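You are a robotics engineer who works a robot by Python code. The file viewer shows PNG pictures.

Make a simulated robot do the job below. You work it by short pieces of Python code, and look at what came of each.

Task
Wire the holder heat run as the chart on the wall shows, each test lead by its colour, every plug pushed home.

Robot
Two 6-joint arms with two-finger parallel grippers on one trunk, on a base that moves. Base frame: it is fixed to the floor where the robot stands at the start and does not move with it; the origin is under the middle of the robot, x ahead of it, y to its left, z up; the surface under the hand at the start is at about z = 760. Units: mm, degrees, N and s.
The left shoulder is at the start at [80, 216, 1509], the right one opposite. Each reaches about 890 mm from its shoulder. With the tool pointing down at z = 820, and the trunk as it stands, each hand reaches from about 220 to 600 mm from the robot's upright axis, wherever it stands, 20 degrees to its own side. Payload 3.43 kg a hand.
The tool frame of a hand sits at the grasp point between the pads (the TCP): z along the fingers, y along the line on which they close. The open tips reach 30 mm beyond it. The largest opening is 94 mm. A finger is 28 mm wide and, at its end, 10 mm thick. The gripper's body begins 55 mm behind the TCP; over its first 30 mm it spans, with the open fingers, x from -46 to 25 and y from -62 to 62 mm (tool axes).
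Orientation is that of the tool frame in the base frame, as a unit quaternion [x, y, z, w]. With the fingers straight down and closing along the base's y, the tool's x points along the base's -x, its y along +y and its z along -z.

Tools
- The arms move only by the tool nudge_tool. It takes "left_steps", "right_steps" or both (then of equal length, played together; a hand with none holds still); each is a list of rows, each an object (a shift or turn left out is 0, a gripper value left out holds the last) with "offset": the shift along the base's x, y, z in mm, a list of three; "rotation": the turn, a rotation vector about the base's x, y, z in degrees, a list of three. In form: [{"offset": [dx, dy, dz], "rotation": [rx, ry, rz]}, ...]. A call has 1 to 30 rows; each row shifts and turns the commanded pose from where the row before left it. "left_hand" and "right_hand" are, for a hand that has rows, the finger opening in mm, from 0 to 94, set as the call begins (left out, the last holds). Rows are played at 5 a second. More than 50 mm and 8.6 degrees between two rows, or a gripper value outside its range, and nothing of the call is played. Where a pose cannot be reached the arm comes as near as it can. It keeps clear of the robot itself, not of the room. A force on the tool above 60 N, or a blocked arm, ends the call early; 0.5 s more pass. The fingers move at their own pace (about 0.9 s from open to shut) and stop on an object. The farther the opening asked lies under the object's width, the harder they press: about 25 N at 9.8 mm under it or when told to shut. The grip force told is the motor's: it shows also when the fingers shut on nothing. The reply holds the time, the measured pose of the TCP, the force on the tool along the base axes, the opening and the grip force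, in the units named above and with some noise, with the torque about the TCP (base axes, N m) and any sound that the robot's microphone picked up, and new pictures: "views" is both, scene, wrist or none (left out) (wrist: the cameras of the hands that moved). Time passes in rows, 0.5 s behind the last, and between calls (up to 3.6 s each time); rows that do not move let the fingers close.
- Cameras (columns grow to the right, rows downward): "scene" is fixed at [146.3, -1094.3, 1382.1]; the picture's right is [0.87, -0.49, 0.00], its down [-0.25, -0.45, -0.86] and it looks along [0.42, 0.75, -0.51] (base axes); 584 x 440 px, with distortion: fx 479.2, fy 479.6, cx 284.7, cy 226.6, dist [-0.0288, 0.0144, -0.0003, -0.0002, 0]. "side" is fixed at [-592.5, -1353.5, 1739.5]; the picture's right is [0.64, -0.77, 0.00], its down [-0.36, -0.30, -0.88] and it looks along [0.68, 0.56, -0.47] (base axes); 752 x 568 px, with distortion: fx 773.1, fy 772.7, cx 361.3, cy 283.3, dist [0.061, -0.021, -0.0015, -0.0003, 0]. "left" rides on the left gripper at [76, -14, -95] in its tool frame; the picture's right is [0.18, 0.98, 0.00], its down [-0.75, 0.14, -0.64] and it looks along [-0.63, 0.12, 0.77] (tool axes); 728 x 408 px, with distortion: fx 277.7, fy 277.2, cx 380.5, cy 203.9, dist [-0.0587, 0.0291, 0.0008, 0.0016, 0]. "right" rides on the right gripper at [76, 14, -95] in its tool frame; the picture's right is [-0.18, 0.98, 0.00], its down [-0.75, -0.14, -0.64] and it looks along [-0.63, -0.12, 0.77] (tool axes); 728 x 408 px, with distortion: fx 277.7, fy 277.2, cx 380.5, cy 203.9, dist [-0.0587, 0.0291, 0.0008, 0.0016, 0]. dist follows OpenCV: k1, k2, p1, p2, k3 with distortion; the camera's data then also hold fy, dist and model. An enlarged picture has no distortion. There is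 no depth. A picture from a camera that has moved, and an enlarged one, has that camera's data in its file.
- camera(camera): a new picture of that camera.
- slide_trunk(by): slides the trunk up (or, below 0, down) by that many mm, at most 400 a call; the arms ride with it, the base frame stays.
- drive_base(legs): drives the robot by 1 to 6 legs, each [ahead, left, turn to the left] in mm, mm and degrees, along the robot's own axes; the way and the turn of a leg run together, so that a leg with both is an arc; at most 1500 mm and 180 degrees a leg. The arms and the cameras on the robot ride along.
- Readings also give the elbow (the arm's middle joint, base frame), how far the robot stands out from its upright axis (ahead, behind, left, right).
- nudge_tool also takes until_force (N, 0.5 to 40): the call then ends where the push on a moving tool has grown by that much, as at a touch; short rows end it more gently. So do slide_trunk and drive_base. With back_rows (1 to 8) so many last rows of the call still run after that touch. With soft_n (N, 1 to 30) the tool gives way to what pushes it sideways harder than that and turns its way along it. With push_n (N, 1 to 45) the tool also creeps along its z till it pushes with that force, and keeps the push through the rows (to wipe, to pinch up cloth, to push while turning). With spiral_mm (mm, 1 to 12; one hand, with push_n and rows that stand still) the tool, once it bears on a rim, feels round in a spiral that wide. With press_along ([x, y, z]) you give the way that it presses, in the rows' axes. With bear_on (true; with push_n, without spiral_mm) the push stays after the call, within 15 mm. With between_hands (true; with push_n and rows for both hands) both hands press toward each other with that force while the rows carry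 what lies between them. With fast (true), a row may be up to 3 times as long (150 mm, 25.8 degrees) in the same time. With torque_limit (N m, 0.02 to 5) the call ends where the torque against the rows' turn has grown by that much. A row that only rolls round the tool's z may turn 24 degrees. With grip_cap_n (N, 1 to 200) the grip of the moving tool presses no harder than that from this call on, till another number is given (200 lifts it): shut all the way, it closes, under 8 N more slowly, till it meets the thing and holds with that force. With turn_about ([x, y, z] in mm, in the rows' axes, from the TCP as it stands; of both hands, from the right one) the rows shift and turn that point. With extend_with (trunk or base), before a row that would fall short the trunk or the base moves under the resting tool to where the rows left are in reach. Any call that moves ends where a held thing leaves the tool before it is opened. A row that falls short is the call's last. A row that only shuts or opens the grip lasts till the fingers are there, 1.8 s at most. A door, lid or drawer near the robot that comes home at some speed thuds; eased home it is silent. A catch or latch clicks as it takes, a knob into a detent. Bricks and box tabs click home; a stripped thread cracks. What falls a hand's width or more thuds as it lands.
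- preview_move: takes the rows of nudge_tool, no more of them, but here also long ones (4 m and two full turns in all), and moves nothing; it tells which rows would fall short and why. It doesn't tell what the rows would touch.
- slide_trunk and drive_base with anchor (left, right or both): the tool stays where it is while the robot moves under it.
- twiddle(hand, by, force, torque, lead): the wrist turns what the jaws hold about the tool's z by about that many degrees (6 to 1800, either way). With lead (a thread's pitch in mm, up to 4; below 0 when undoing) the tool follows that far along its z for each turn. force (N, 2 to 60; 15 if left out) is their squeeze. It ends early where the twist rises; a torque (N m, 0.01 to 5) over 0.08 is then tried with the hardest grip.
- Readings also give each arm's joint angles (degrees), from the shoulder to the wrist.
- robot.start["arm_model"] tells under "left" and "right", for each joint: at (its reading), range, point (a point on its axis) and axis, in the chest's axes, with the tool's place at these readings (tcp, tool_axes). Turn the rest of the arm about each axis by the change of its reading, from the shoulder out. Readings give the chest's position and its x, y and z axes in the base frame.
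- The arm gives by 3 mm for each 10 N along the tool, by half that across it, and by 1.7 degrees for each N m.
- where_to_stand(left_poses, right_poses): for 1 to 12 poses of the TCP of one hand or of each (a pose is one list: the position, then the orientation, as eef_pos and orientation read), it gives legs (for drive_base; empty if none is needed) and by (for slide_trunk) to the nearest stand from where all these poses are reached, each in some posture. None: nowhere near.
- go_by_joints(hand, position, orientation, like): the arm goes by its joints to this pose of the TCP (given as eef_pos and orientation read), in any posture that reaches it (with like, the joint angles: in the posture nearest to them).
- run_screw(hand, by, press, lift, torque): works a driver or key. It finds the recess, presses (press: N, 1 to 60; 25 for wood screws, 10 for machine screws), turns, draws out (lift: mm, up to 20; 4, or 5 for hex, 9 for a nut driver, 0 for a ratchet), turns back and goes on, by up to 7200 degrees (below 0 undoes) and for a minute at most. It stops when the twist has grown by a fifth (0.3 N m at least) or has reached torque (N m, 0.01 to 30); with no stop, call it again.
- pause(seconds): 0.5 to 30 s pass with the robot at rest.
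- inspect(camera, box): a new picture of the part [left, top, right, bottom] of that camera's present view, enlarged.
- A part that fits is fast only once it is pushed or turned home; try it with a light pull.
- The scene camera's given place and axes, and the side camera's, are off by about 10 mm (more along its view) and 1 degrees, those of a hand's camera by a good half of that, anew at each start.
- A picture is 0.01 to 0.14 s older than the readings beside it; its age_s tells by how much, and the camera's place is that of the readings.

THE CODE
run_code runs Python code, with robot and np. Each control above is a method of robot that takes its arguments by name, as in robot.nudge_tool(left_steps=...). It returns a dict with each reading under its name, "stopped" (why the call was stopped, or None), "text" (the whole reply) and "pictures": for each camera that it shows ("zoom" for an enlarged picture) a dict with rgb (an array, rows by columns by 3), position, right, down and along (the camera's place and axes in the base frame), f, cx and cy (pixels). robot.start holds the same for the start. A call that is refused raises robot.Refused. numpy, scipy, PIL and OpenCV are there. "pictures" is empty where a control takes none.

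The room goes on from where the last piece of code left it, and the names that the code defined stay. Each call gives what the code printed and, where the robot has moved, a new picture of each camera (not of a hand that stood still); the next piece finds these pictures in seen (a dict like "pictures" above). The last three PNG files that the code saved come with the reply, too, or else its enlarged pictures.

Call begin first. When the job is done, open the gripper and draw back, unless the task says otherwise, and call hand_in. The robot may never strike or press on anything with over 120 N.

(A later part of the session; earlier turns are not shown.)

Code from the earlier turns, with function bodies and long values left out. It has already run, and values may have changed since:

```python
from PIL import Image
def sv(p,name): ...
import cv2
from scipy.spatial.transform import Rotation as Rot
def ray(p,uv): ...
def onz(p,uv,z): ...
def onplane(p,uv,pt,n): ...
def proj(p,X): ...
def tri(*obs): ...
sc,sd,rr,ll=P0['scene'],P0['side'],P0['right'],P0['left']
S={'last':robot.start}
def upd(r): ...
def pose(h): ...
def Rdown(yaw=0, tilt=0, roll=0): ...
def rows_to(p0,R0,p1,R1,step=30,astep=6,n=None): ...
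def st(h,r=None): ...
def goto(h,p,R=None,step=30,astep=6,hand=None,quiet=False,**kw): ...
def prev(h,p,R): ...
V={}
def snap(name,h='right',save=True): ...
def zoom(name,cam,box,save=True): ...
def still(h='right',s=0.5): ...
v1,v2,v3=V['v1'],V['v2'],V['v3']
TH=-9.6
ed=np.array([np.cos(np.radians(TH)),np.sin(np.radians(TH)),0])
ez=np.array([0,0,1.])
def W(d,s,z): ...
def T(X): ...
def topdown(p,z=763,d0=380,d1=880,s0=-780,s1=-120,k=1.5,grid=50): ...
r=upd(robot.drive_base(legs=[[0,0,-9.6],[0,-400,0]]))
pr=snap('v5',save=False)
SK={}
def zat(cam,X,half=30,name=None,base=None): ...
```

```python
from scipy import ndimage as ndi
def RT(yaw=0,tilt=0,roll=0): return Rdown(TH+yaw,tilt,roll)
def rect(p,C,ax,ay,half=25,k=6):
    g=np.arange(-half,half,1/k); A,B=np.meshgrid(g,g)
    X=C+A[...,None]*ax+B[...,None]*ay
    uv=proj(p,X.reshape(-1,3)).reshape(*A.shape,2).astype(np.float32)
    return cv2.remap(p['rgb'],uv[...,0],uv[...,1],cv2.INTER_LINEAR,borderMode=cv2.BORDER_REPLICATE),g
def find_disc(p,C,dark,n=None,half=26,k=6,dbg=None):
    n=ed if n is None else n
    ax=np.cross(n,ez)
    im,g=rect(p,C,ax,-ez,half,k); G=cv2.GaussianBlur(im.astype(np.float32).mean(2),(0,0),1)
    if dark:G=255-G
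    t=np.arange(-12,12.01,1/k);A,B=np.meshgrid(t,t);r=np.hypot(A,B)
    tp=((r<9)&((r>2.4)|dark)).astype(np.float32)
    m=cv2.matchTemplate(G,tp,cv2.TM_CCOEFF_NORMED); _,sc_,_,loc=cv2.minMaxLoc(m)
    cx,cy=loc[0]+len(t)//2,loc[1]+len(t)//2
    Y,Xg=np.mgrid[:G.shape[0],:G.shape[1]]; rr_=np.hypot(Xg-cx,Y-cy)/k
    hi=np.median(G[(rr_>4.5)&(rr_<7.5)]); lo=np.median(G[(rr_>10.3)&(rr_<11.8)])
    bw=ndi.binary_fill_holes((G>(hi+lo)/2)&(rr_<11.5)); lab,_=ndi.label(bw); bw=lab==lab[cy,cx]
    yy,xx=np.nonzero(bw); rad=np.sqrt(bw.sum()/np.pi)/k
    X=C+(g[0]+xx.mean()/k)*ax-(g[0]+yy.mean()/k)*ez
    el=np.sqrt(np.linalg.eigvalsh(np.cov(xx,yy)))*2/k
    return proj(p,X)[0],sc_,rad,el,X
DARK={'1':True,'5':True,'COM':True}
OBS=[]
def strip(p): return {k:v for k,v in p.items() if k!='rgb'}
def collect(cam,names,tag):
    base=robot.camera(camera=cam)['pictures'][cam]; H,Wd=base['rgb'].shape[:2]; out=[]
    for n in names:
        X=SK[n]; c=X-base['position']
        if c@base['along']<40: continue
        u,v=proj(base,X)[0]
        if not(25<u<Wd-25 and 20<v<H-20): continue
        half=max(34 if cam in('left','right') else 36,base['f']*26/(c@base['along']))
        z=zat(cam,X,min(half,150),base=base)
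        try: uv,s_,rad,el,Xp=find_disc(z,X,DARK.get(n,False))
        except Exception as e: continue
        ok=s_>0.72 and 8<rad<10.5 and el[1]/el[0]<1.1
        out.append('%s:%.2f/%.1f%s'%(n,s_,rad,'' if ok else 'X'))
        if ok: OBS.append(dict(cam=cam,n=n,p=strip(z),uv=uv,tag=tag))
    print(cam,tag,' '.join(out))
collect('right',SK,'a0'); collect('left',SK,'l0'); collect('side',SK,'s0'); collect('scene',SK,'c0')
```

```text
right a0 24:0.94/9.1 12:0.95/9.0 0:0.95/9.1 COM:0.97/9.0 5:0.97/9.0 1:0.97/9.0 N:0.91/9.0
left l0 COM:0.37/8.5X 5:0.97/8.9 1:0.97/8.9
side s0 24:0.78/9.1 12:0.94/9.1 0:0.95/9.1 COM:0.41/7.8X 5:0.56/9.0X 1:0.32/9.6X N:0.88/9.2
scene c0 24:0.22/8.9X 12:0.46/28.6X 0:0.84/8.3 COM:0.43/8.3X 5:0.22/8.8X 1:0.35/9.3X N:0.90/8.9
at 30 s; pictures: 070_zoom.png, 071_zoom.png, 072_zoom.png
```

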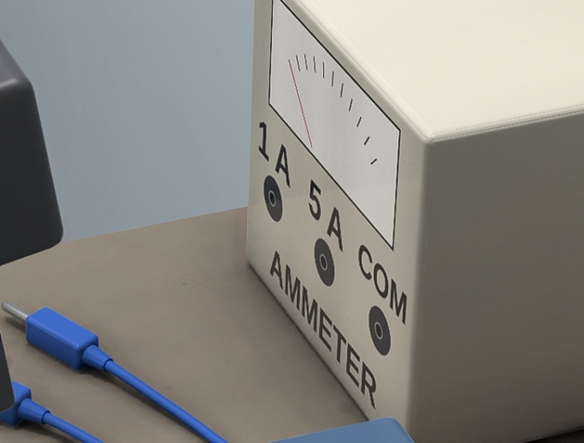

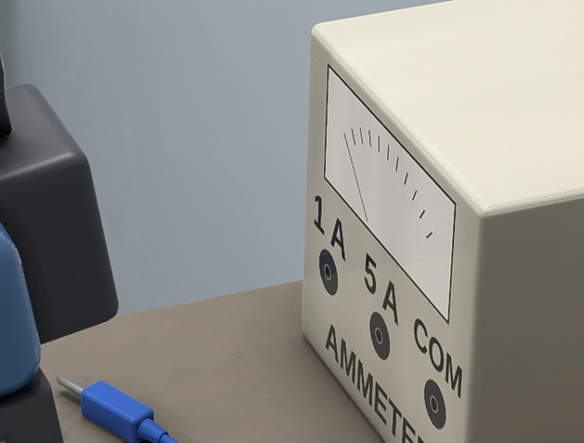

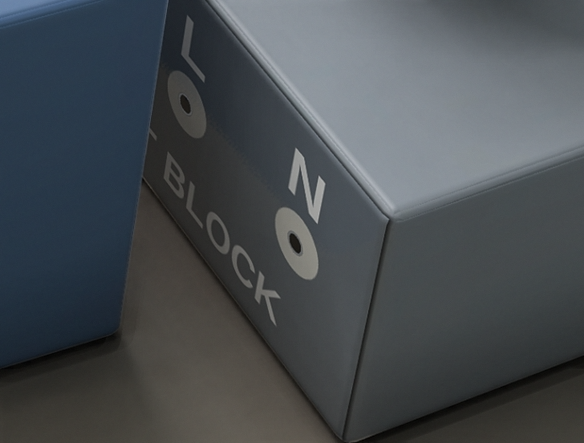

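```python
def go(h,d,s,z,yaw=0,tilt=0,roll=0,**kw):
    return goto(h,W(d,s,z),RT(yaw,tilt,roll),**kw)
def settle(h,p,R,n=2,tol=0.5):
    for i in range(n):
        still(); p0,R0=pose(h)
        if np.linalg.norm(p0-p)<tol and np.degrees((R*R0.inv()).magnitude())<0.3: break
        goto(h,p,R,quiet=True)
    else: still()
def tp(h='right'):
    p,R=pose(h); print(h,'T',T(p),'F',T(S['last'][h+'_force']),'open',S['last'][h+'_opening'],'chest z',S['last']['chest position'][2])
go('left',430,20,1070,0,25); go('right',420,-616,1080,0,30)
r=upd(robot.slide_trunk(by=-150)); tp(); tp('left')
for i,a in enumerate([(420,-560,900,0,30,0),(410,-620,880,25,35,0),(420,-490,900,-30,20,0),(440,-700,930,20,20,15)]):
    go('right',*a); still(s=0.8); collect('right',SK,'a%d'%(i+1))
snap('a')
```

```text
left pos [427.8, -53.6, 1073.9] F [-0.8, 0.4, 0.0] open 94.0 g 0.1 J [37.5, -0.5, 0.0, 118.1, 15.2, -97.2, -33.3] stop None
   err [ 0.5 -1.6  3.9] 0.43
right pos [310.1, -679.8, 1082.4] F [0.4, -0.7, -0.3] open 93.9 g 0.1 J [0.5, -15.8, 0.0, 132.3, -0.1, -86.6, -0.4] stop None
   err [-1.3 -2.4  2.4] 0.44
right T [ 420.9 -618.3  930.9] F [-0.   0.7 -0.1] open 93.9 chest z 1360.9
left T [430.   16.8 926.1] F [-0.   0.6 -0.5] open 94.0 chest z 1360.9
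right pos [321.7, -621.9, 899.1] F [0.2, -0.4, -0.6] open 93.9 g 0.0 J [-13.5, -16.5, 0.0, 126.7, -6.8, -81.0, 13.1] stop None
   err [ 1.   0.3 -0.9] 0.15
right a1 24:0.96/8.9 12:0.96/8.9 0:0.97/9.0 COM:0.97/9.0 5:0.97/8.9 1:0.97/9.0 N:0.10/28.2X
right pos [299.5, -677.6, 881.0] F [-0.4, -1.1, 0.4] open 93.9 g 0.1 J [13.8, -20.2, 0.0, 124.0, 22.1, -76.1, -38.7] stop None
   err [-1.4  2.1  1. ] 0.49
right a2 24:0.24/8.9X 12:0.95/8.8 0:0.96/8.9 COM:0.26/8.8X 5:0.34/7.9X 1:0.32/9.2X N:0.40/10.2X
right pos [333.1, -556.1, 898.5] F [-0.4, 0.1, 0.8] open 93.9 g 0.1 J [-29.6, -3.3, 0.0, 117.4, -17.7, -103.3, 54.1] stop None
   err [ 0.7 -2.9 -1.5] 0.21
right a3 24:0.94/9.2 12:0.95/9.1 0:0.94/9.2 N:0.34/8.8X
right pos [318.4, -761.1, 931.3] F [-0.5, 0.3, 0.3] open 93.9 g 0.0 J [26.4, 2.1, 0.0, 116.0, 26.7, -112.2, -32.0] stop None
   err [1.3 2.5 1.3] 0.28
right a4 24:0.95/9.0 12:0.95/8.9 0:0.96/9.0 COM:0.37/9.0X 5:0.33/8.2X 1:0.97/9.0 N:0.92/9.0
at 45 s; pictures: scene, right, left, side, a.png
```

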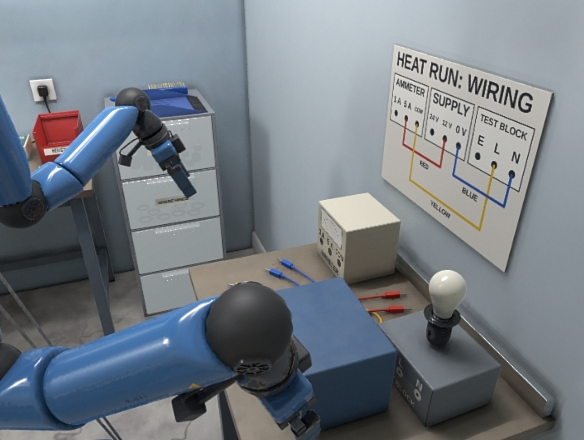

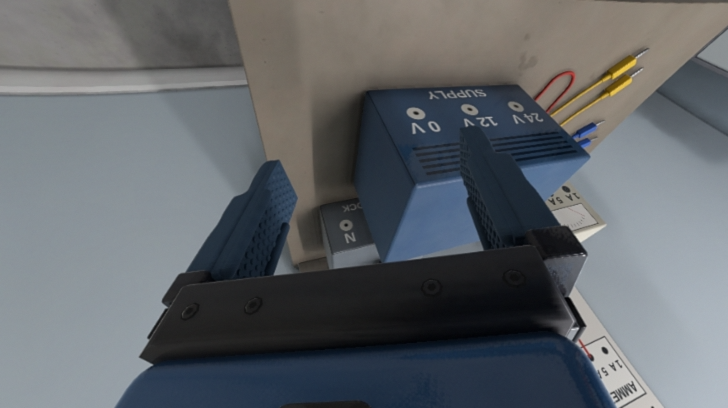

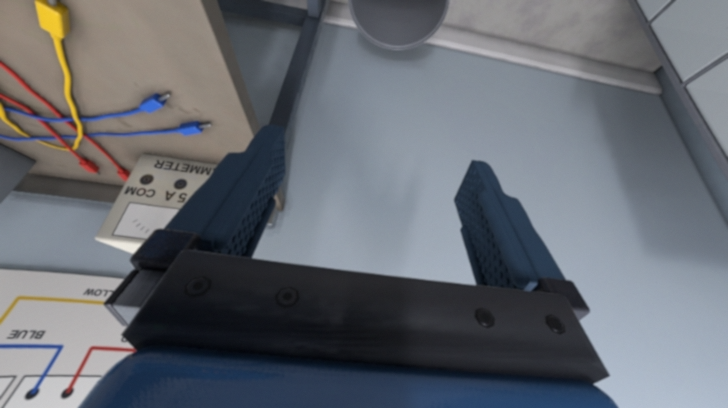

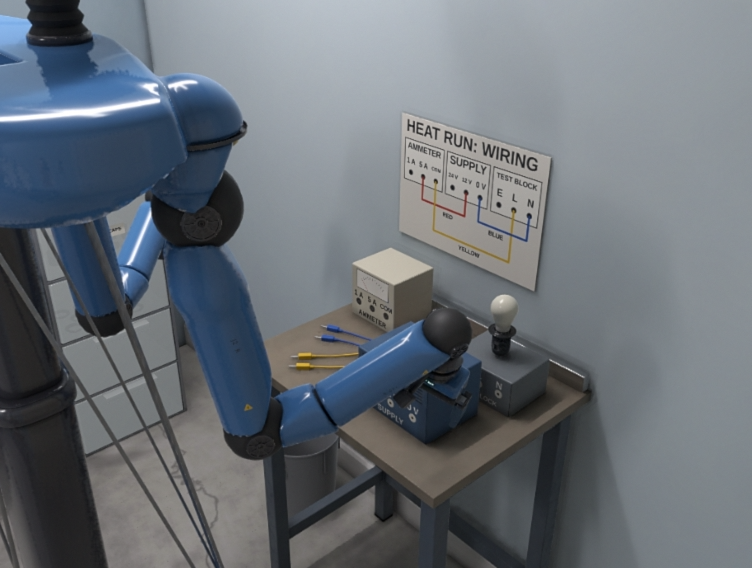

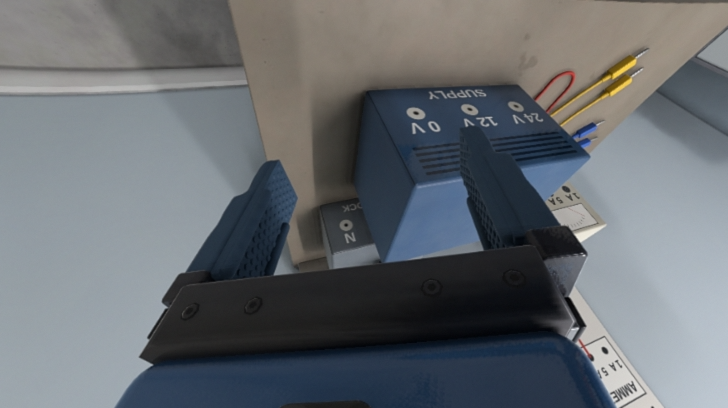

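```python
go('right',420,-600,960,0,25,0)
for i,a in enumerate([(430,-380,950,10,25,0),(560,-270,900,0,30,0),(590,-320,930,35,10,0),(570,-230,900,-20,30,-10),(620,-260,850,0,30,0),(600,-280,870,25,30,15)]):
    go('right',*a); still(s=1.2); collect('right',SK,'b%d'%(i+1))
    snap('b%d'%(i+1),save=False)
print(S['last']['text'])
```

```text
right pos [311.4, -662.2, 959.7] F [0.0, 0.4, 0.0] open 93.9 g 0.1 J [-3.3, -11.0, 0.0, 135.3, -1.6, -99.2, 2.8] stop None
   err [-2.7 -0.6 -0.3] 0.23
right pos [364.0, -447.6, 949.3] F [-1.0, -1.0, 0.0] open 93.9 g 0.0 J [-39.5, 2.9, 0.0, 118.5, -12.1, -99.1, 25.3] stop None
   err [ 3.4 -1.2 -0.7] 0.27
right b1 24:0.96/8.9 12:0.95/8.8 0:0.95/8.9 COM:0.97/8.9 5:0.97/8.9 1:0.19/9.1X N:0.31/28.1X
right pos [505.7, -359.8, 900.6] F [-0.6, -0.6, 0.5] open 93.9 g 0.1 J [-42.5, 25.7, 0.0, 76.0, -20.4, -79.2, 42.1] stop None
   err [-1.4 -0.2  0.6] 0.48
right b2 COM:0.97/8.9 5:0.97/8.9 1:0.52/10.3X N:0.22/28.2X
right pos [529.0, -414.7, 929.5] F [0.0, -0.1, -0.5] open 93.9 g 0.1 J [-29.7, 34.8, 0.0, 70.5, 0.8, -95.2, -4.9] stop None
   err [ 0.6 -0.8 -0.5] 0.17
right b3 COM:0.97/8.9 5:0.96/8.8 1:0.96/8.8
right pos [522.9, -319.8, 901.4] F [0.5, 0.7, 0.4] open 93.9 g 0.0 J [-48.2, 47.5, 0.0, 37.2, -31.6, -82.8, 69.3] stop None
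   err [-0.8  2.   1.4] 0.29
right b4 24:0.49/28.6X 12:0.47/9.3X COM:0.96/8.9 5:0.96/8.8 1:0.37/9.5X N:0.17/8.4X
right pos [568.0, -362.0, 849.9] F [-0.4, 0.2, 0.5] open 93.9 g 0.0 J [-38.8, 37.4, 0.0, 47.2, -20.8, -61.9, 45.3] stop None
   err [ 0.  -2.2 -0.1] 0.23
right b5 COM:0.96/8.9 5:0.96/8.8 1:0.48/8.1X
right pos [546.5, -373.5, 870.5] F [0.4, -0.7, -0.1] open 93.9 g 0.0 J [-29.5, 26.2, 0.0, 68.8, 11.6, -63.7, 6.4] stop None
   err [1.6 2.6 0.5] 0.22
right b6 COM:0.74/9.5X 5:0.95/8.7 1:0.95/8.8
time: 64.9
left_eef_pos: [426.5, -54.6, 925.1]
left_orientation: [0.084, 0.973, -0.017, 0.215]
left_force: [0.2, 0.5, 0.4]
left_mean force: [0.02, -0.12, -0.12]
left_wrist_torque: [0.02, -0.01, -0.01]
left_opening: 94.0
left_grip_force: 0.1
left_joint angles: [37.3, -0.6, 0.0, 118.0, 15.0, -96.9, -33.2]
left_elbow: [75.8, -180.8, 999.2]
right_eef_pos: [546.6, -373.5, 870.9]
right_orientation: [-0.095, 0.954, 0.158, 0.237]
right_force: [0.1, 0.5, 0.1]
right_mean force: [-0.34, 0.42, -0.31]
right_wrist_torque: [0.01, -0.01, -0.02]
right_opening: 93.9
right_grip_force: 0.1
right_joint angles: [-29.5, 26.2, 0.0, 68.8, 11.7, -63.8, 6.3]
right_elbow: [157.5, -553.9, 1050.7]
trunk travel left (down, up): [-691.0, 149.0]
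robot x, y, heading: [-68.7, -390.7, -9.5]
stands out: [646.0, 352.0, 479.0, 348.0]
chest position: [-65.9, -395.3, 1359.7]
chest axes: [[0.9865, -0.1638, -0.0002], [0.1638, 0.9865, -0.0001], [0.0002, 0.0, 1.0]]
at 65 s; pictures: scene, right, side, 162_zoom.png, 163_zoom.png, 164_zoom.png
```

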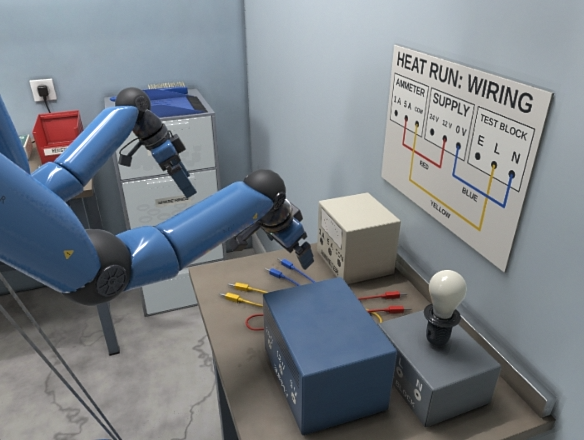

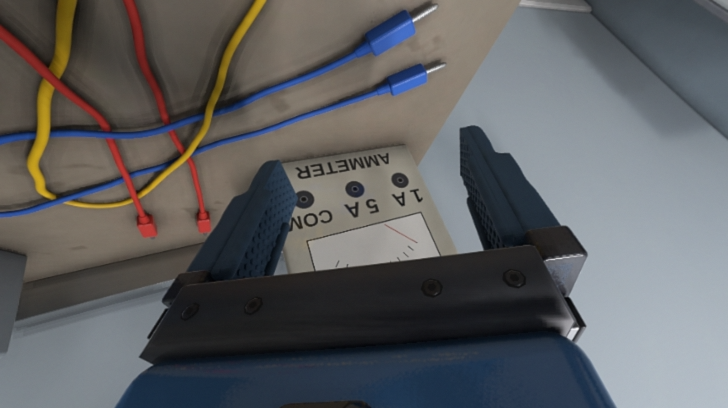

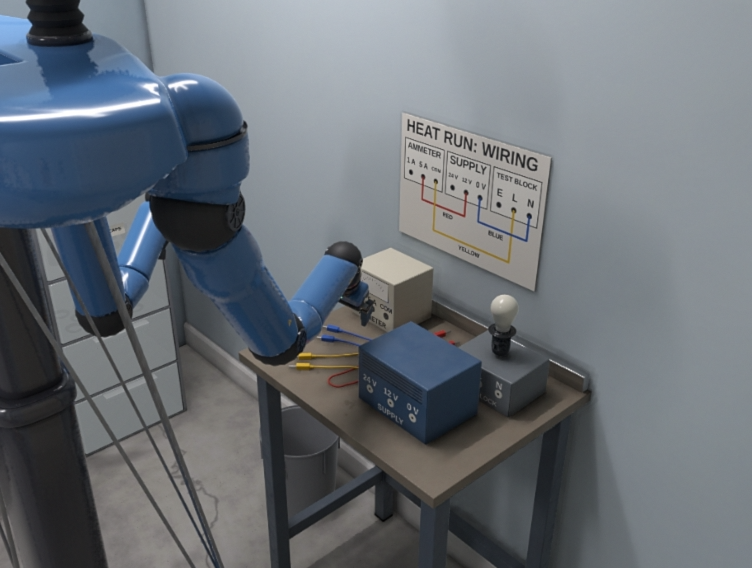

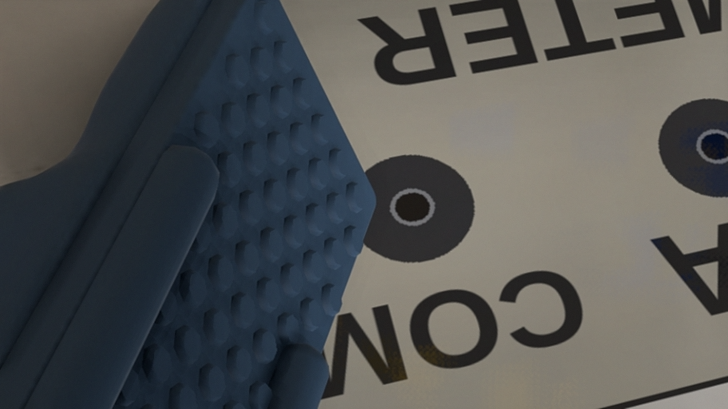

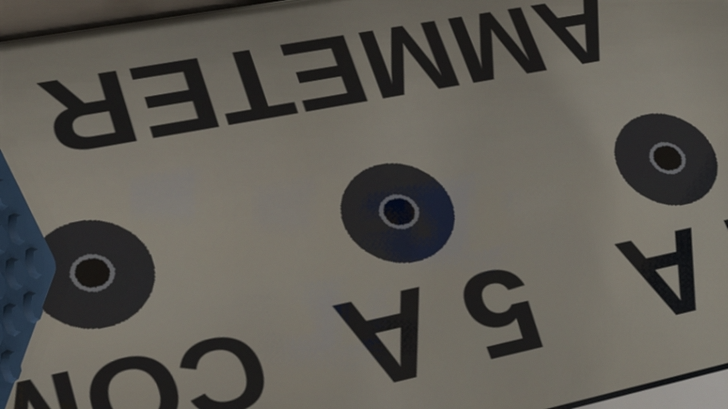

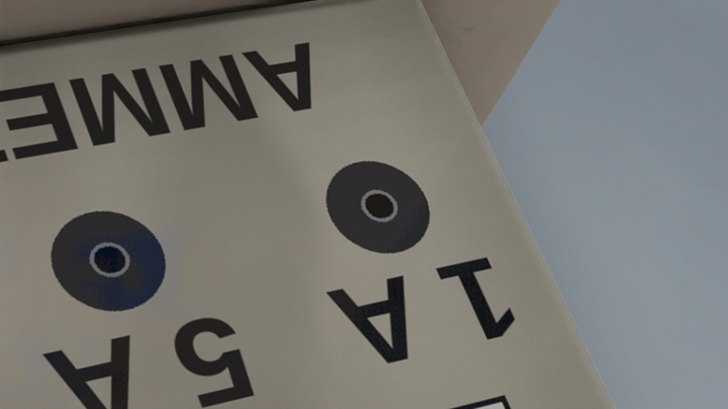

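```python
from scipy.optimize import least_squares
CAL={c:np.zeros(6) for c in('right','left','side','scene')}
def fix(p,cam=None,c=None):
    if p.get('fixed'): return p
    cam=cam or p.get('hand') or p.get('cam')
    c=CAL[cam] if c is None else c
    M=np.stack([p['right'],p['down'],p['along']],1).astype(float)
    U,_,Vt=np.linalg.svd(M); M=U@Vt
    q=dict(p); q['position']=np.array(p['position'])+M@c[:3]
    M2=M@Rot.from_rotvec(c[3:6],degrees=True).as_matrix()
    q['right'],q['down'],q['along']=M2.T; q['fixed']=True
    return q
def resid(o,X,c):
    q=fix(o['p'],c=c,cam=o['cam']); e=(proj(q,X)[0]-o['uv'])/q['f']*((X-q['position'])@q['along'])
    return e
names=list(SK)
ob=[o for o in OBS if o['cam']=='right']
def f(x):
    c=x[:6]; Xs=x[6:].reshape(-1,3)
    return np.concatenate([resid(o,Xs[names.index(o['n'])],c) for o in ob]+[c[:3]/20,c[3:]/2])
sol=least_squares(f,np.concatenate([np.zeros(6)]+[SK[n] for n in names]),loss='soft_l1',f_scale=0.5)
np.set_printoptions(precision=2)
print(sol.x[:6]); cov=np.linalg.inv(sol.jac.T@sol.jac); print('sd',np.sqrt(np.diag(cov))[:9]*np.std(sol.fun))
for i,n in enumerate(names): print(n,T(sol.x[6+3*i:9+3*i]))
for o,e in zip(ob,sol.fun[:2*len(ob)].reshape(-1,2)): print(o['tag'],o['n'],e,end=' | ')
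print(np.std(sol.fun))
```

```text
[ 4.77  0.26 -7.98 -0.45 -0.39 -0.16]
sd [1.09 1.96 0.93 0.17 0.12 0.09 0.92 1.15 1.74]
24 [ 494.81 -482.83  806.58]
12 [ 493.86 -544.85  807.76]
0 [ 493.47 -606.9   808.13]
COM [ 714.19 -293.29  806.59]
5 [ 713.85 -244.86  806.36]
1 [ 714.61 -196.07  805.32]
N [ 683.81 -664.85  803.71]
a0 24 [-2.06 -0.23] | a0 12 [-1.76 -0.54] | a0 0 [-1.8  -0.57] | a0 COM [-1.54 -0.14] | a0 5 [-0.96 -0.03] | a0 1 [-1.37  0.2 ] | a0 N [-0.18  0.27] | a1 24 [-0.14 -0.06] | a1 12 [0.08 0.19] | a1 0 [0.14 0.19] | a1 COM [ 0.8  -0.02] | a1 5 [1.33 0.03] | a1 1 [ 1.12 -0.2 ] | a2 12 [-0.27 -0.34] | a2 0 [-0.44 -0.08] | a3 24 [-0.01  0.29] | a3 12 [0.17 0.23] | a3 0 [ 0.45 -0.07] | a4 24 [0.71 0.54] | a4 12 [1.32 0.6 ] | a4 0 [1.15 0.66] | a4 1 [0.82 0.07] | a4 N [ 0.17 -0.28] | b1 24 [ 0.72 -0.46] | b1 12 [ 0.2 -0.3] | b1 0 [-0.01 -0.29] | b1 COM [ 1.34 -0.24] | b1 5 [ 1.79 -0.19] | b2 COM [-1.03 -0.02] | b2 5 [-1.11  0.02] | b3 COM [-0.29  0.85] | b3 5 [-0.16  0.91] | b3 1 [-0.32  0.95] | b4 COM [-0.19 -0.13] | b4 5 [-0.   -0.01] | b5 COM [0.38 0.2 ] | b5 5 [0.11 0.37] | b6 5 [-0.17 -0.69] | b6 1 [-0.3  -0.93] | 0.6880790665251812
at 65 s; pictures: none, as the robot has not moved
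```

```python
CAL['right']=sol.x[:6].copy()
for i,n in enumerate(names): SK[n]=sol.x[6+3*i:9+3*i].copy()
def toolpts(p,pts):
    c,R=p['tcp']; return c+R.apply(np.array(pts,float))
def hand(h,o,n=6,**kw):
    r=upd(robot.nudge_tool(**{h+'_steps':[{}]*n,h+'_hand':o},**kw)); return r
go('right',520,-300,930,0,30,0)
FZ={}
for o in (50,24,0):
    hand('right',o); still()
    z=zoom('f%d'%o,'right',[255,95,485,290],save=False); FZ[o]=z; op=S['last']['right_opening']; z['op']=op
    im=z['rgb'].copy(); q=fix(z)
    for sg in(-1,1):
        pts=proj(q,toolpts(z,[[14,sg*op/2,-10],[14,sg*op/2,30],[-14,sg*op/2,30],[-14,sg*op/2,-10]]))
        cv2.polylines(im,[np.int32(pts*16)],False,(255,255,0),1,cv2.LINE_AA,4)
    Image.fromarray(im).save('f%d.png'%o); print(op)
```

```text
right pos [461.9, -381.5, 932.3] F [-0.5, 0.0, -0.7] open 93.9 g 0.1 J [-43.3, 18.5, 0.0, 92.5, -20.2, -88.2, 40.2] stop None
   err [-0.79  1.02  2.3 ] 0.29
49.7
24.0
0.0
at 74 s; pictures: scene, right, side, f50.png, f24.png, f0.png
```

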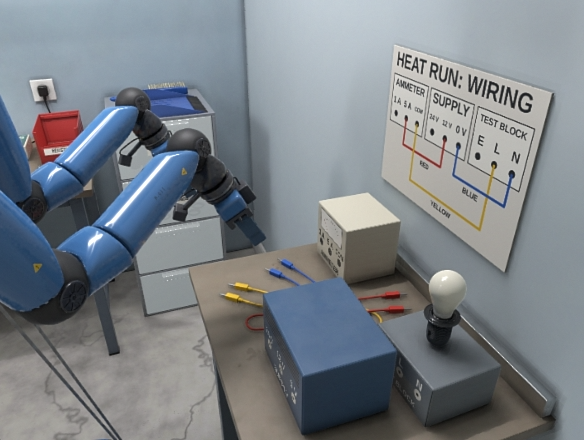

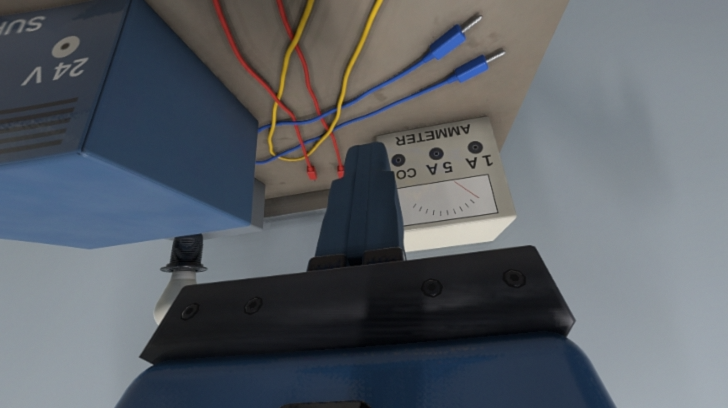

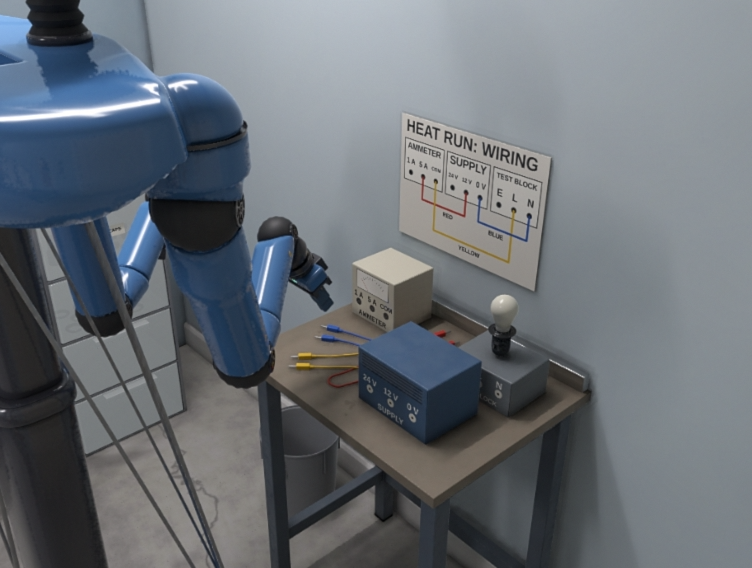

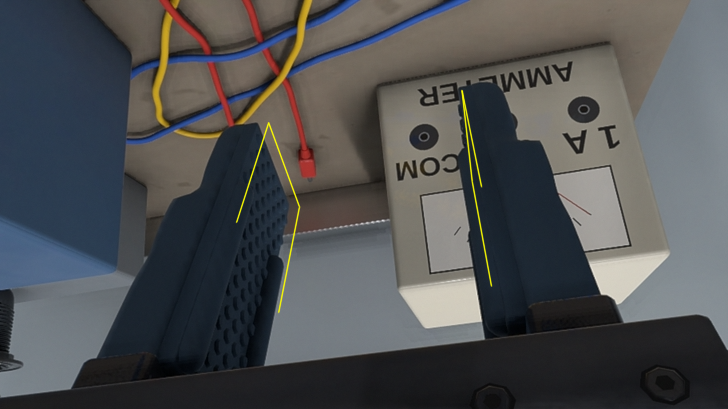

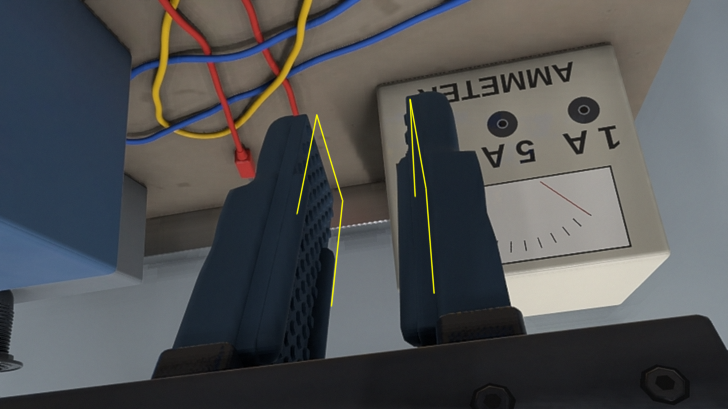

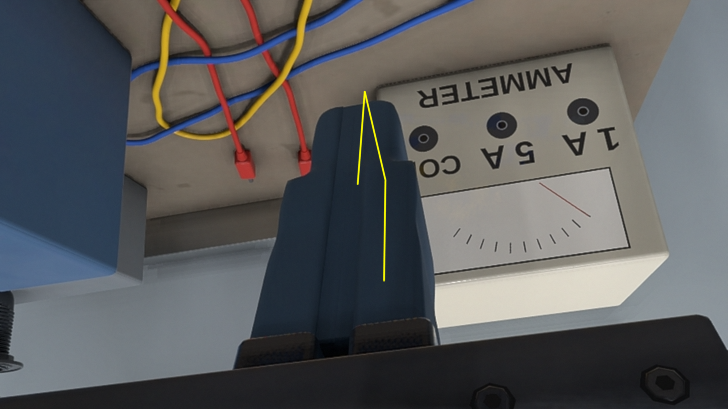

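```python
FO=[(FZ[50],-1,(258,124)),(FZ[50],1,(462,85)),(FZ[24],-1,(307,115)),(FZ[24],1,(408,95))]
def f2(x):
    c=x[:6]; Xs=x[6:27].reshape(-1,3); fx,fz,e=x[27:]
    out=[resid(o,Xs[names.index(o['n'])],c) for o in ob]+[c[:3]/20,c[3:]/2,[(fx-13.5)/1.0,(fz-29.5)/1.0,e/2]]
    for z,sg,uv in FO:
        X=toolpts(z,[[fx,sg*(z['op']/2+e),fz]])[0]
        out.append(2*resid(dict(p=z,cam='right',uv=np.array(uv)),X,c))
    return np.concatenate(out)
sol2=least_squares(f2,np.concatenate([sol.x,[14,30,0]]),loss='soft_l1',f_scale=0.7)
print(sol2.x[:6],sol2.x[27:],np.std(sol2.fun[:2*len(ob)]),sol2.fun[-8:])
CAL['right']=sol2.x[:6].copy()
for i,n in enumerate(names): SK[n]=sol2.x[6+3*i:9+3*i].copy(); print(n,T(SK[n]))
r=upd(robot.slide_trunk(by=-90))
go('right',470,-270,850,0,0,0,hand=60); still(s=1.2)
snap('y_a',save=False)
z=zat('right',W(490,-270,767),60,'y_az')
Image.fromarray(topdown(fix(z),z=767,d0=440,d1=540,s0=-330,s1=-220,k=7,grid=10)).save('td.png')
```

```text
[ 5.99  0.91 -7.77 -0.43 -0.38 -0.17] [13.95 29.43  1.17] 0.7175922127684892 [ 0.24 -1.17 -0.2   1.3  -0.18 -0.61  0.7   0.78]
24 [ 495.15 -481.78  807.51]
12 [ 494.35 -543.65  808.45]
0 [ 494.02 -605.7   808.74]
COM [ 714.45 -292.02  807.28]
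5 [ 714.19 -243.68  807.01]
1 [ 714.89 -194.85  805.99]
N [ 684.17 -663.62  804.43]
right pos [417.5, -344.3, 848.4] F [0.5, 0.0, -0.1] open 60.0 g 0.0 J [-41.5, 29.4, 0.0, 82.2, 0.0, -111.3, 41.5] stop None
   err [-0.89  0.3  -1.6 ] 0.3
at 78 s; pictures: scene, right, left, side, y_az.png, td.png
```

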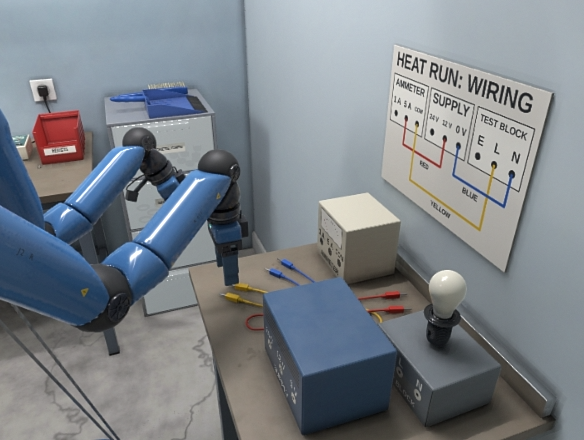

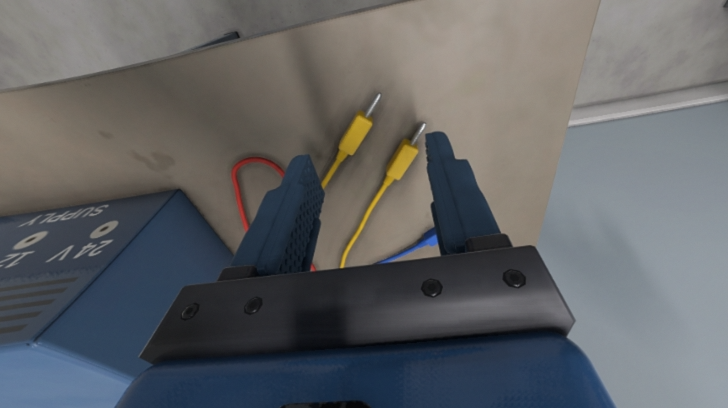

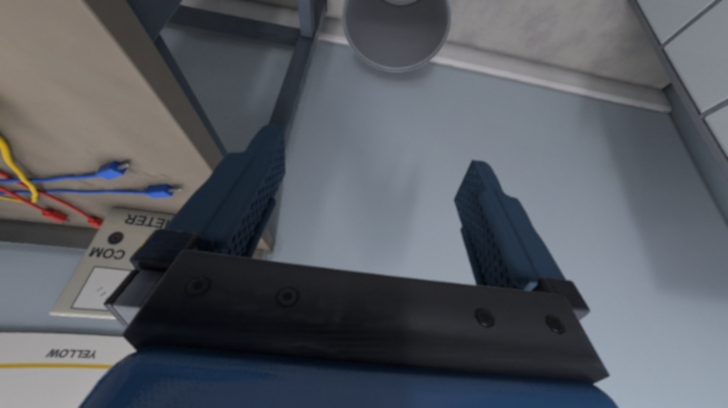

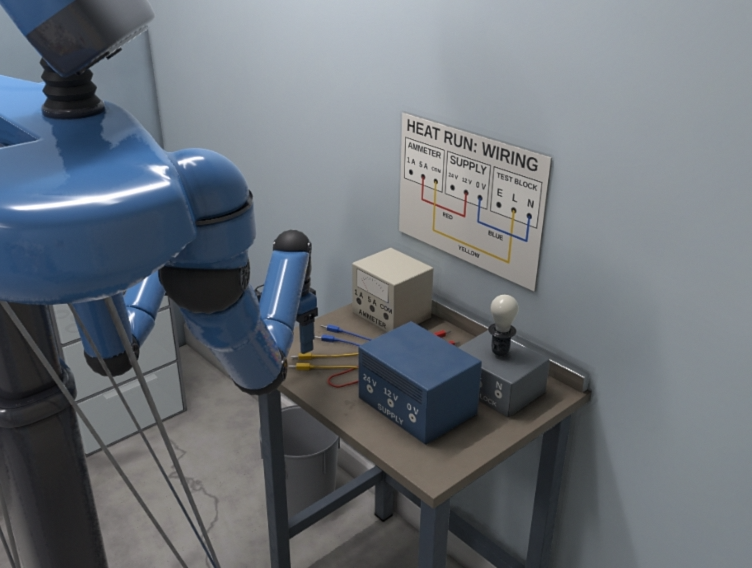

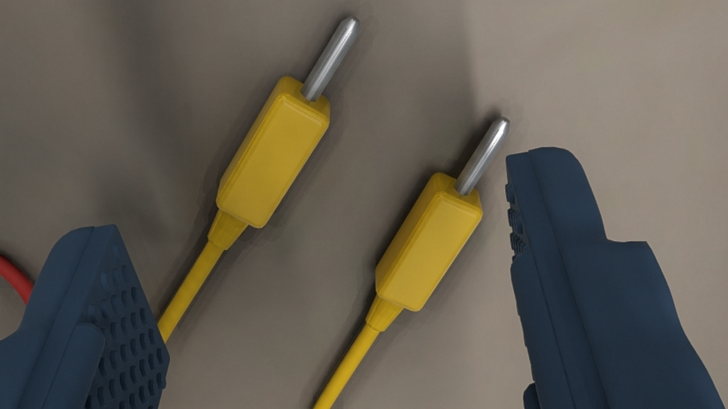

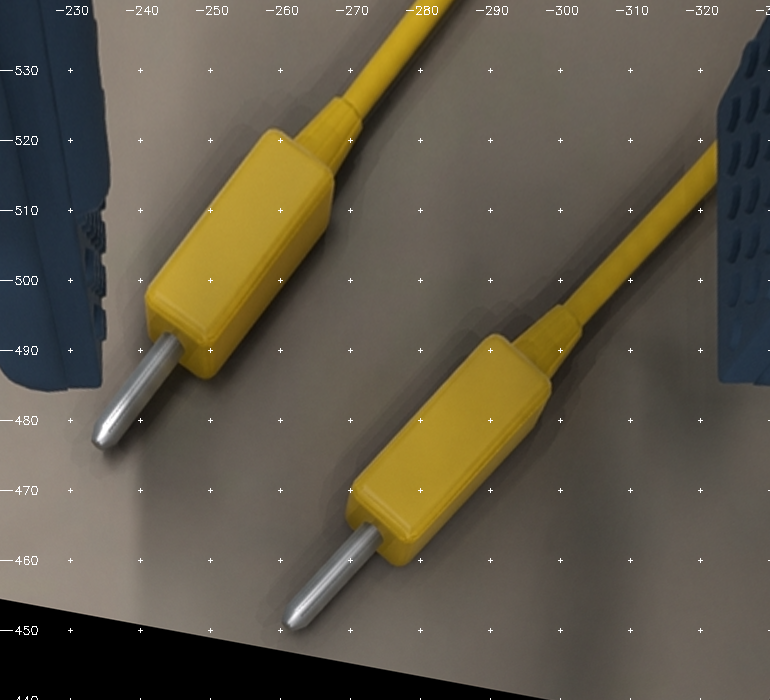

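```python
go('right',440,-330,950,0,25,0,quiet=True)
go('right',400,-800,950,0,30,0,quiet=True)
go('left',450,0,920,0,30,0,quiet=True)
for i,a in enumerate([(560,-140,890,-30,30,0),(610,-110,860,-55,30,0),(580,-250,870,5,30,0),(470,-330,900,-40,20,0),(430,-450,900,-20,30,0),(440,-380,920,-60,25,-10)]):
    go('left',*a); still(s=1.2); collect('left',SK,'l%d'%(i+1))
go('left',450,-250,920,-30,30,0,quiet=True)
go('left',480,30,900,-30,30,0,quiet=True)
```

```text
left pos [528.5, -233.4, 890.6] F [-0.1, -0.1, 1.3] open 94.0 g 0.0 J [13.2, 12.8, 0.0, 110.6, 20.2, -99.8, -35.3] stop None
   err [-0.31 -1.97  0.6 ] 0.4
left l1 COM:0.97/9.0 5:0.97/9.0 1:0.97/9.1 N:0.37/9.0X
left pos [583.0, -209.3, 861.2] F [-0.8, -0.2, 0.1] open 94.0 g 0.0 J [18.6, 25.5, 0.0, 85.5, 29.5, -100.4, -65.9] stop None
   err [-0.11  0.89  1.2 ] 0.48
left l2 24:0.24/4.3X 12:0.25/7.4X 0:0.26/8.6X COM:0.96/9.1 5:0.96/9.1 1:0.96/9.2 N:0.28/8.0X
left pos [534.5, -335.6, 867.8] F [-0.1, -0.1, 0.4] open 94.0 g 0.0 J [-9.0, 11.7, 0.0, 107.7, -5.5, -89.9, 9.2] stop None
   err [ 4.31  7.62 -2.2 ] 2.96
left l3 COM:0.97/9.0 5:0.97/9.0 1:0.97/9.1
left pos [532.6, -337.3, 868.5] F [0.2, 0.4, -1.0] open 94.0 g 0.0 J [-9.0, 11.6, 0.0, 108.0, -5.2, -90.0, 8.7] stop None
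   err [124.22  66.46 -31.5 ] 42.43
left l4 COM:0.97/9.1 5:0.97/9.1 1:0.97/9.1
left pos [532.6, -337.2, 868.5] F [0.7, -0.7, 0.1] open 94.0 g 0.2 J [-9.0, 11.6, 0.0, 108.0, -5.2, -90.0, 8.7] stop None
   err [183.67 178.21 -31.5 ] 21.45
left l5 COM:0.97/9.1 5:0.97/9.1 1:0.97/9.1
left pos [531.9, -337.6, 870.0] F [0.1, 1.0, -0.6] open 94.0 g 0.1 J [-9.1, 11.5, 0.0, 108.2, -5.0, -90.1, 8.4] stop None
   err [161.43 110.46 -50.  ] 62.09
left l6 COM:0.97/9.1 5:0.97/9.1 1:0.96/9.2
STOPPED stopped in row 6 (right hand): the force on the tool passed its limit at 65 N (the readings are from after the stop) (hand on the other arm); the commanded pose is now the measured one
at 100 s; hardest force stop 65 N; pictures: scene, right, left, side, 226_zoom.png, 227_zoom.png, 228_zoom.png
```

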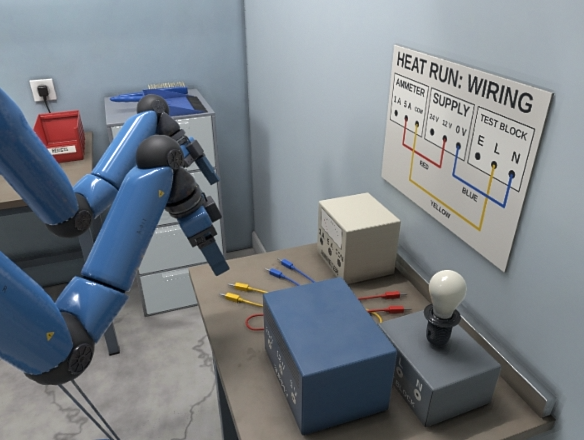

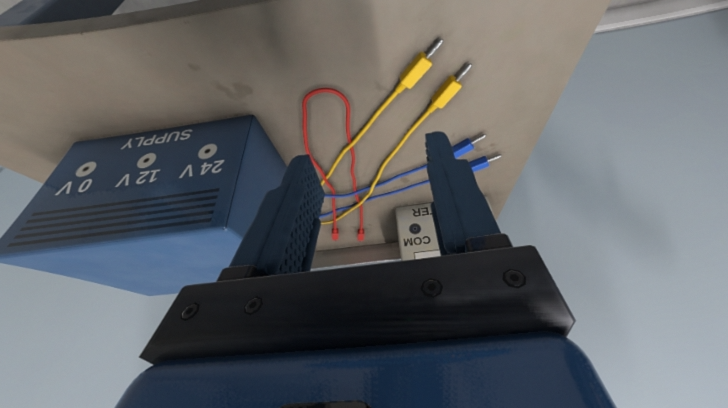

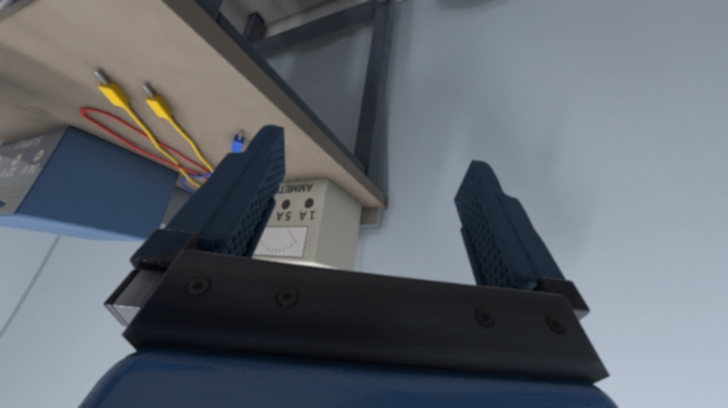

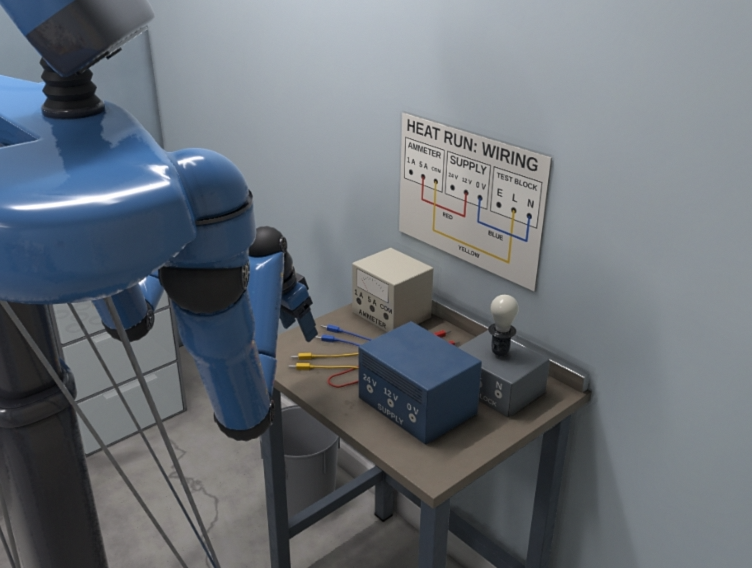

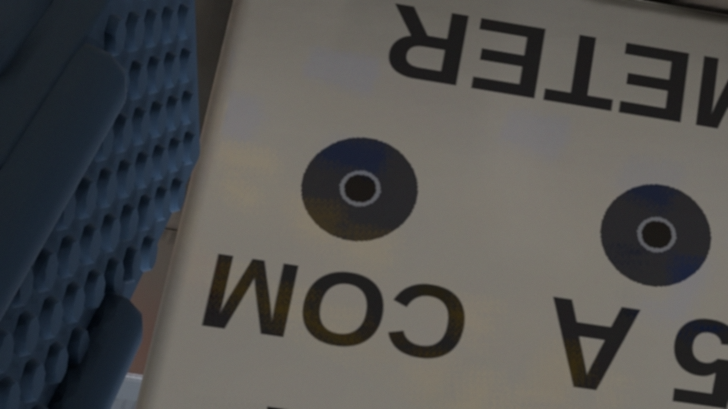

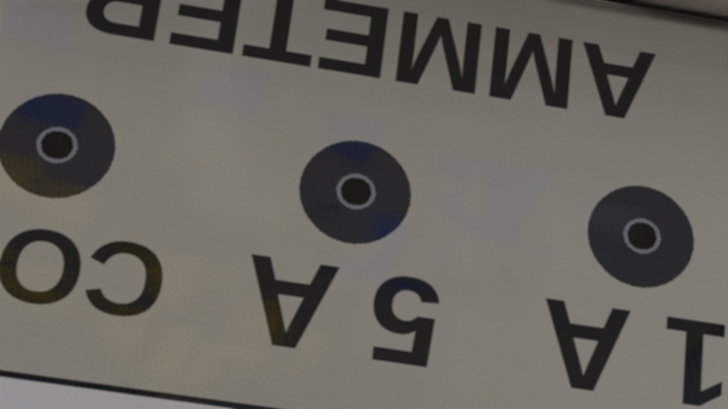

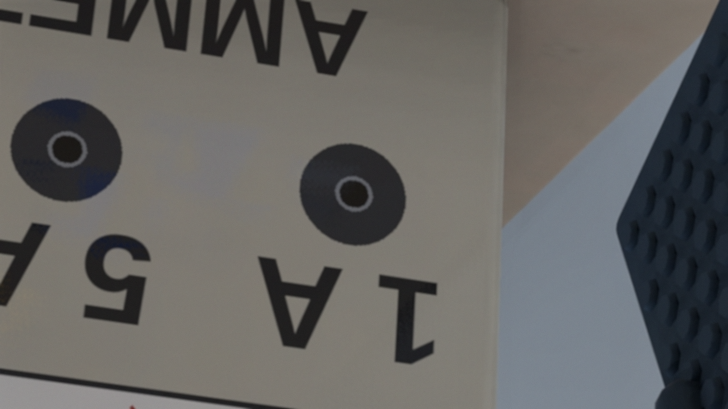

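```python
r=still(); print(r['text']); tp('right'); tp('left')
prev('right',W(400,-800,950),RT(0,30))
prev('right',W(460,-600,950),RT(0,30))
```

```text
time: 100.2
left_eef_pos: [477.0, -52.2, 899.8]
left_orientation: [0.336, 0.903, -0.09, 0.253]
left_force: [-0.1, -0.1, 0.4]
left_mean force: [-0.06, -0.11, 0.05]
left_wrist_torque: [-0.01, 0.02, -0.02]
left_opening: 94.0
left_grip_force: 0.2
left_joint angles: [40.8, 14.1, 0.0, 110.2, 31.4, -110.2, -57.5]
left_elbow: [152.5, -130.8, 929.1]
right_eef_pos: [371.4, -393.9, 919.1]
right_orientation: [0.054, 0.984, -0.002, 0.168]
right_force: [0.9, -0.4, -0.1]
right_mean force: [-0.06, 0.06, 0.11]
right_wrist_torque: [0.02, -0.01, -0.03]
right_opening: 59.8
right_grip_force: 0.0
right_joint angles: [-44.8, 16.2, 0.0, 115.1, -13.4, -115.4, 34.2]
right_elbow: [87.0, -542.9, 931.4]
trunk travel left (down, up): [-601.0, 239.0]
robot x, y, heading: [-68.7, -390.7, -9.5]
stands out: [532.0, 352.0, 542.0, 348.0]
chest position: [-66.7, -394.4, 1268.2]
chest axes: [[0.9865, -0.1637, -0.0002], [0.1637, 0.9865, -0.0002], [0.0002, 0.0001, 1.0]]
stops so far: 1, the hardest at 65 N
right T [ 431.89 -326.45  919.1 ] F [ 0.95 -0.24 -0.1 ] open 59.8 chest z 1268.2
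left T [479.03  28.08 899.8 ] F [-0.08 -0.12  0.4 ] open 94.0 chest z 1268.2
right hand would fall short: row 1, 2 (row 1: joint 5 at its end (1 is at the shoulder); short by 50.0 mm and 1.0 degrees; another posture of the arm reaches the last pose; with extend_with the robot looks for a place from which the rows are in reach)
every row is in reach
at 100 s; pictures: scene, side
```

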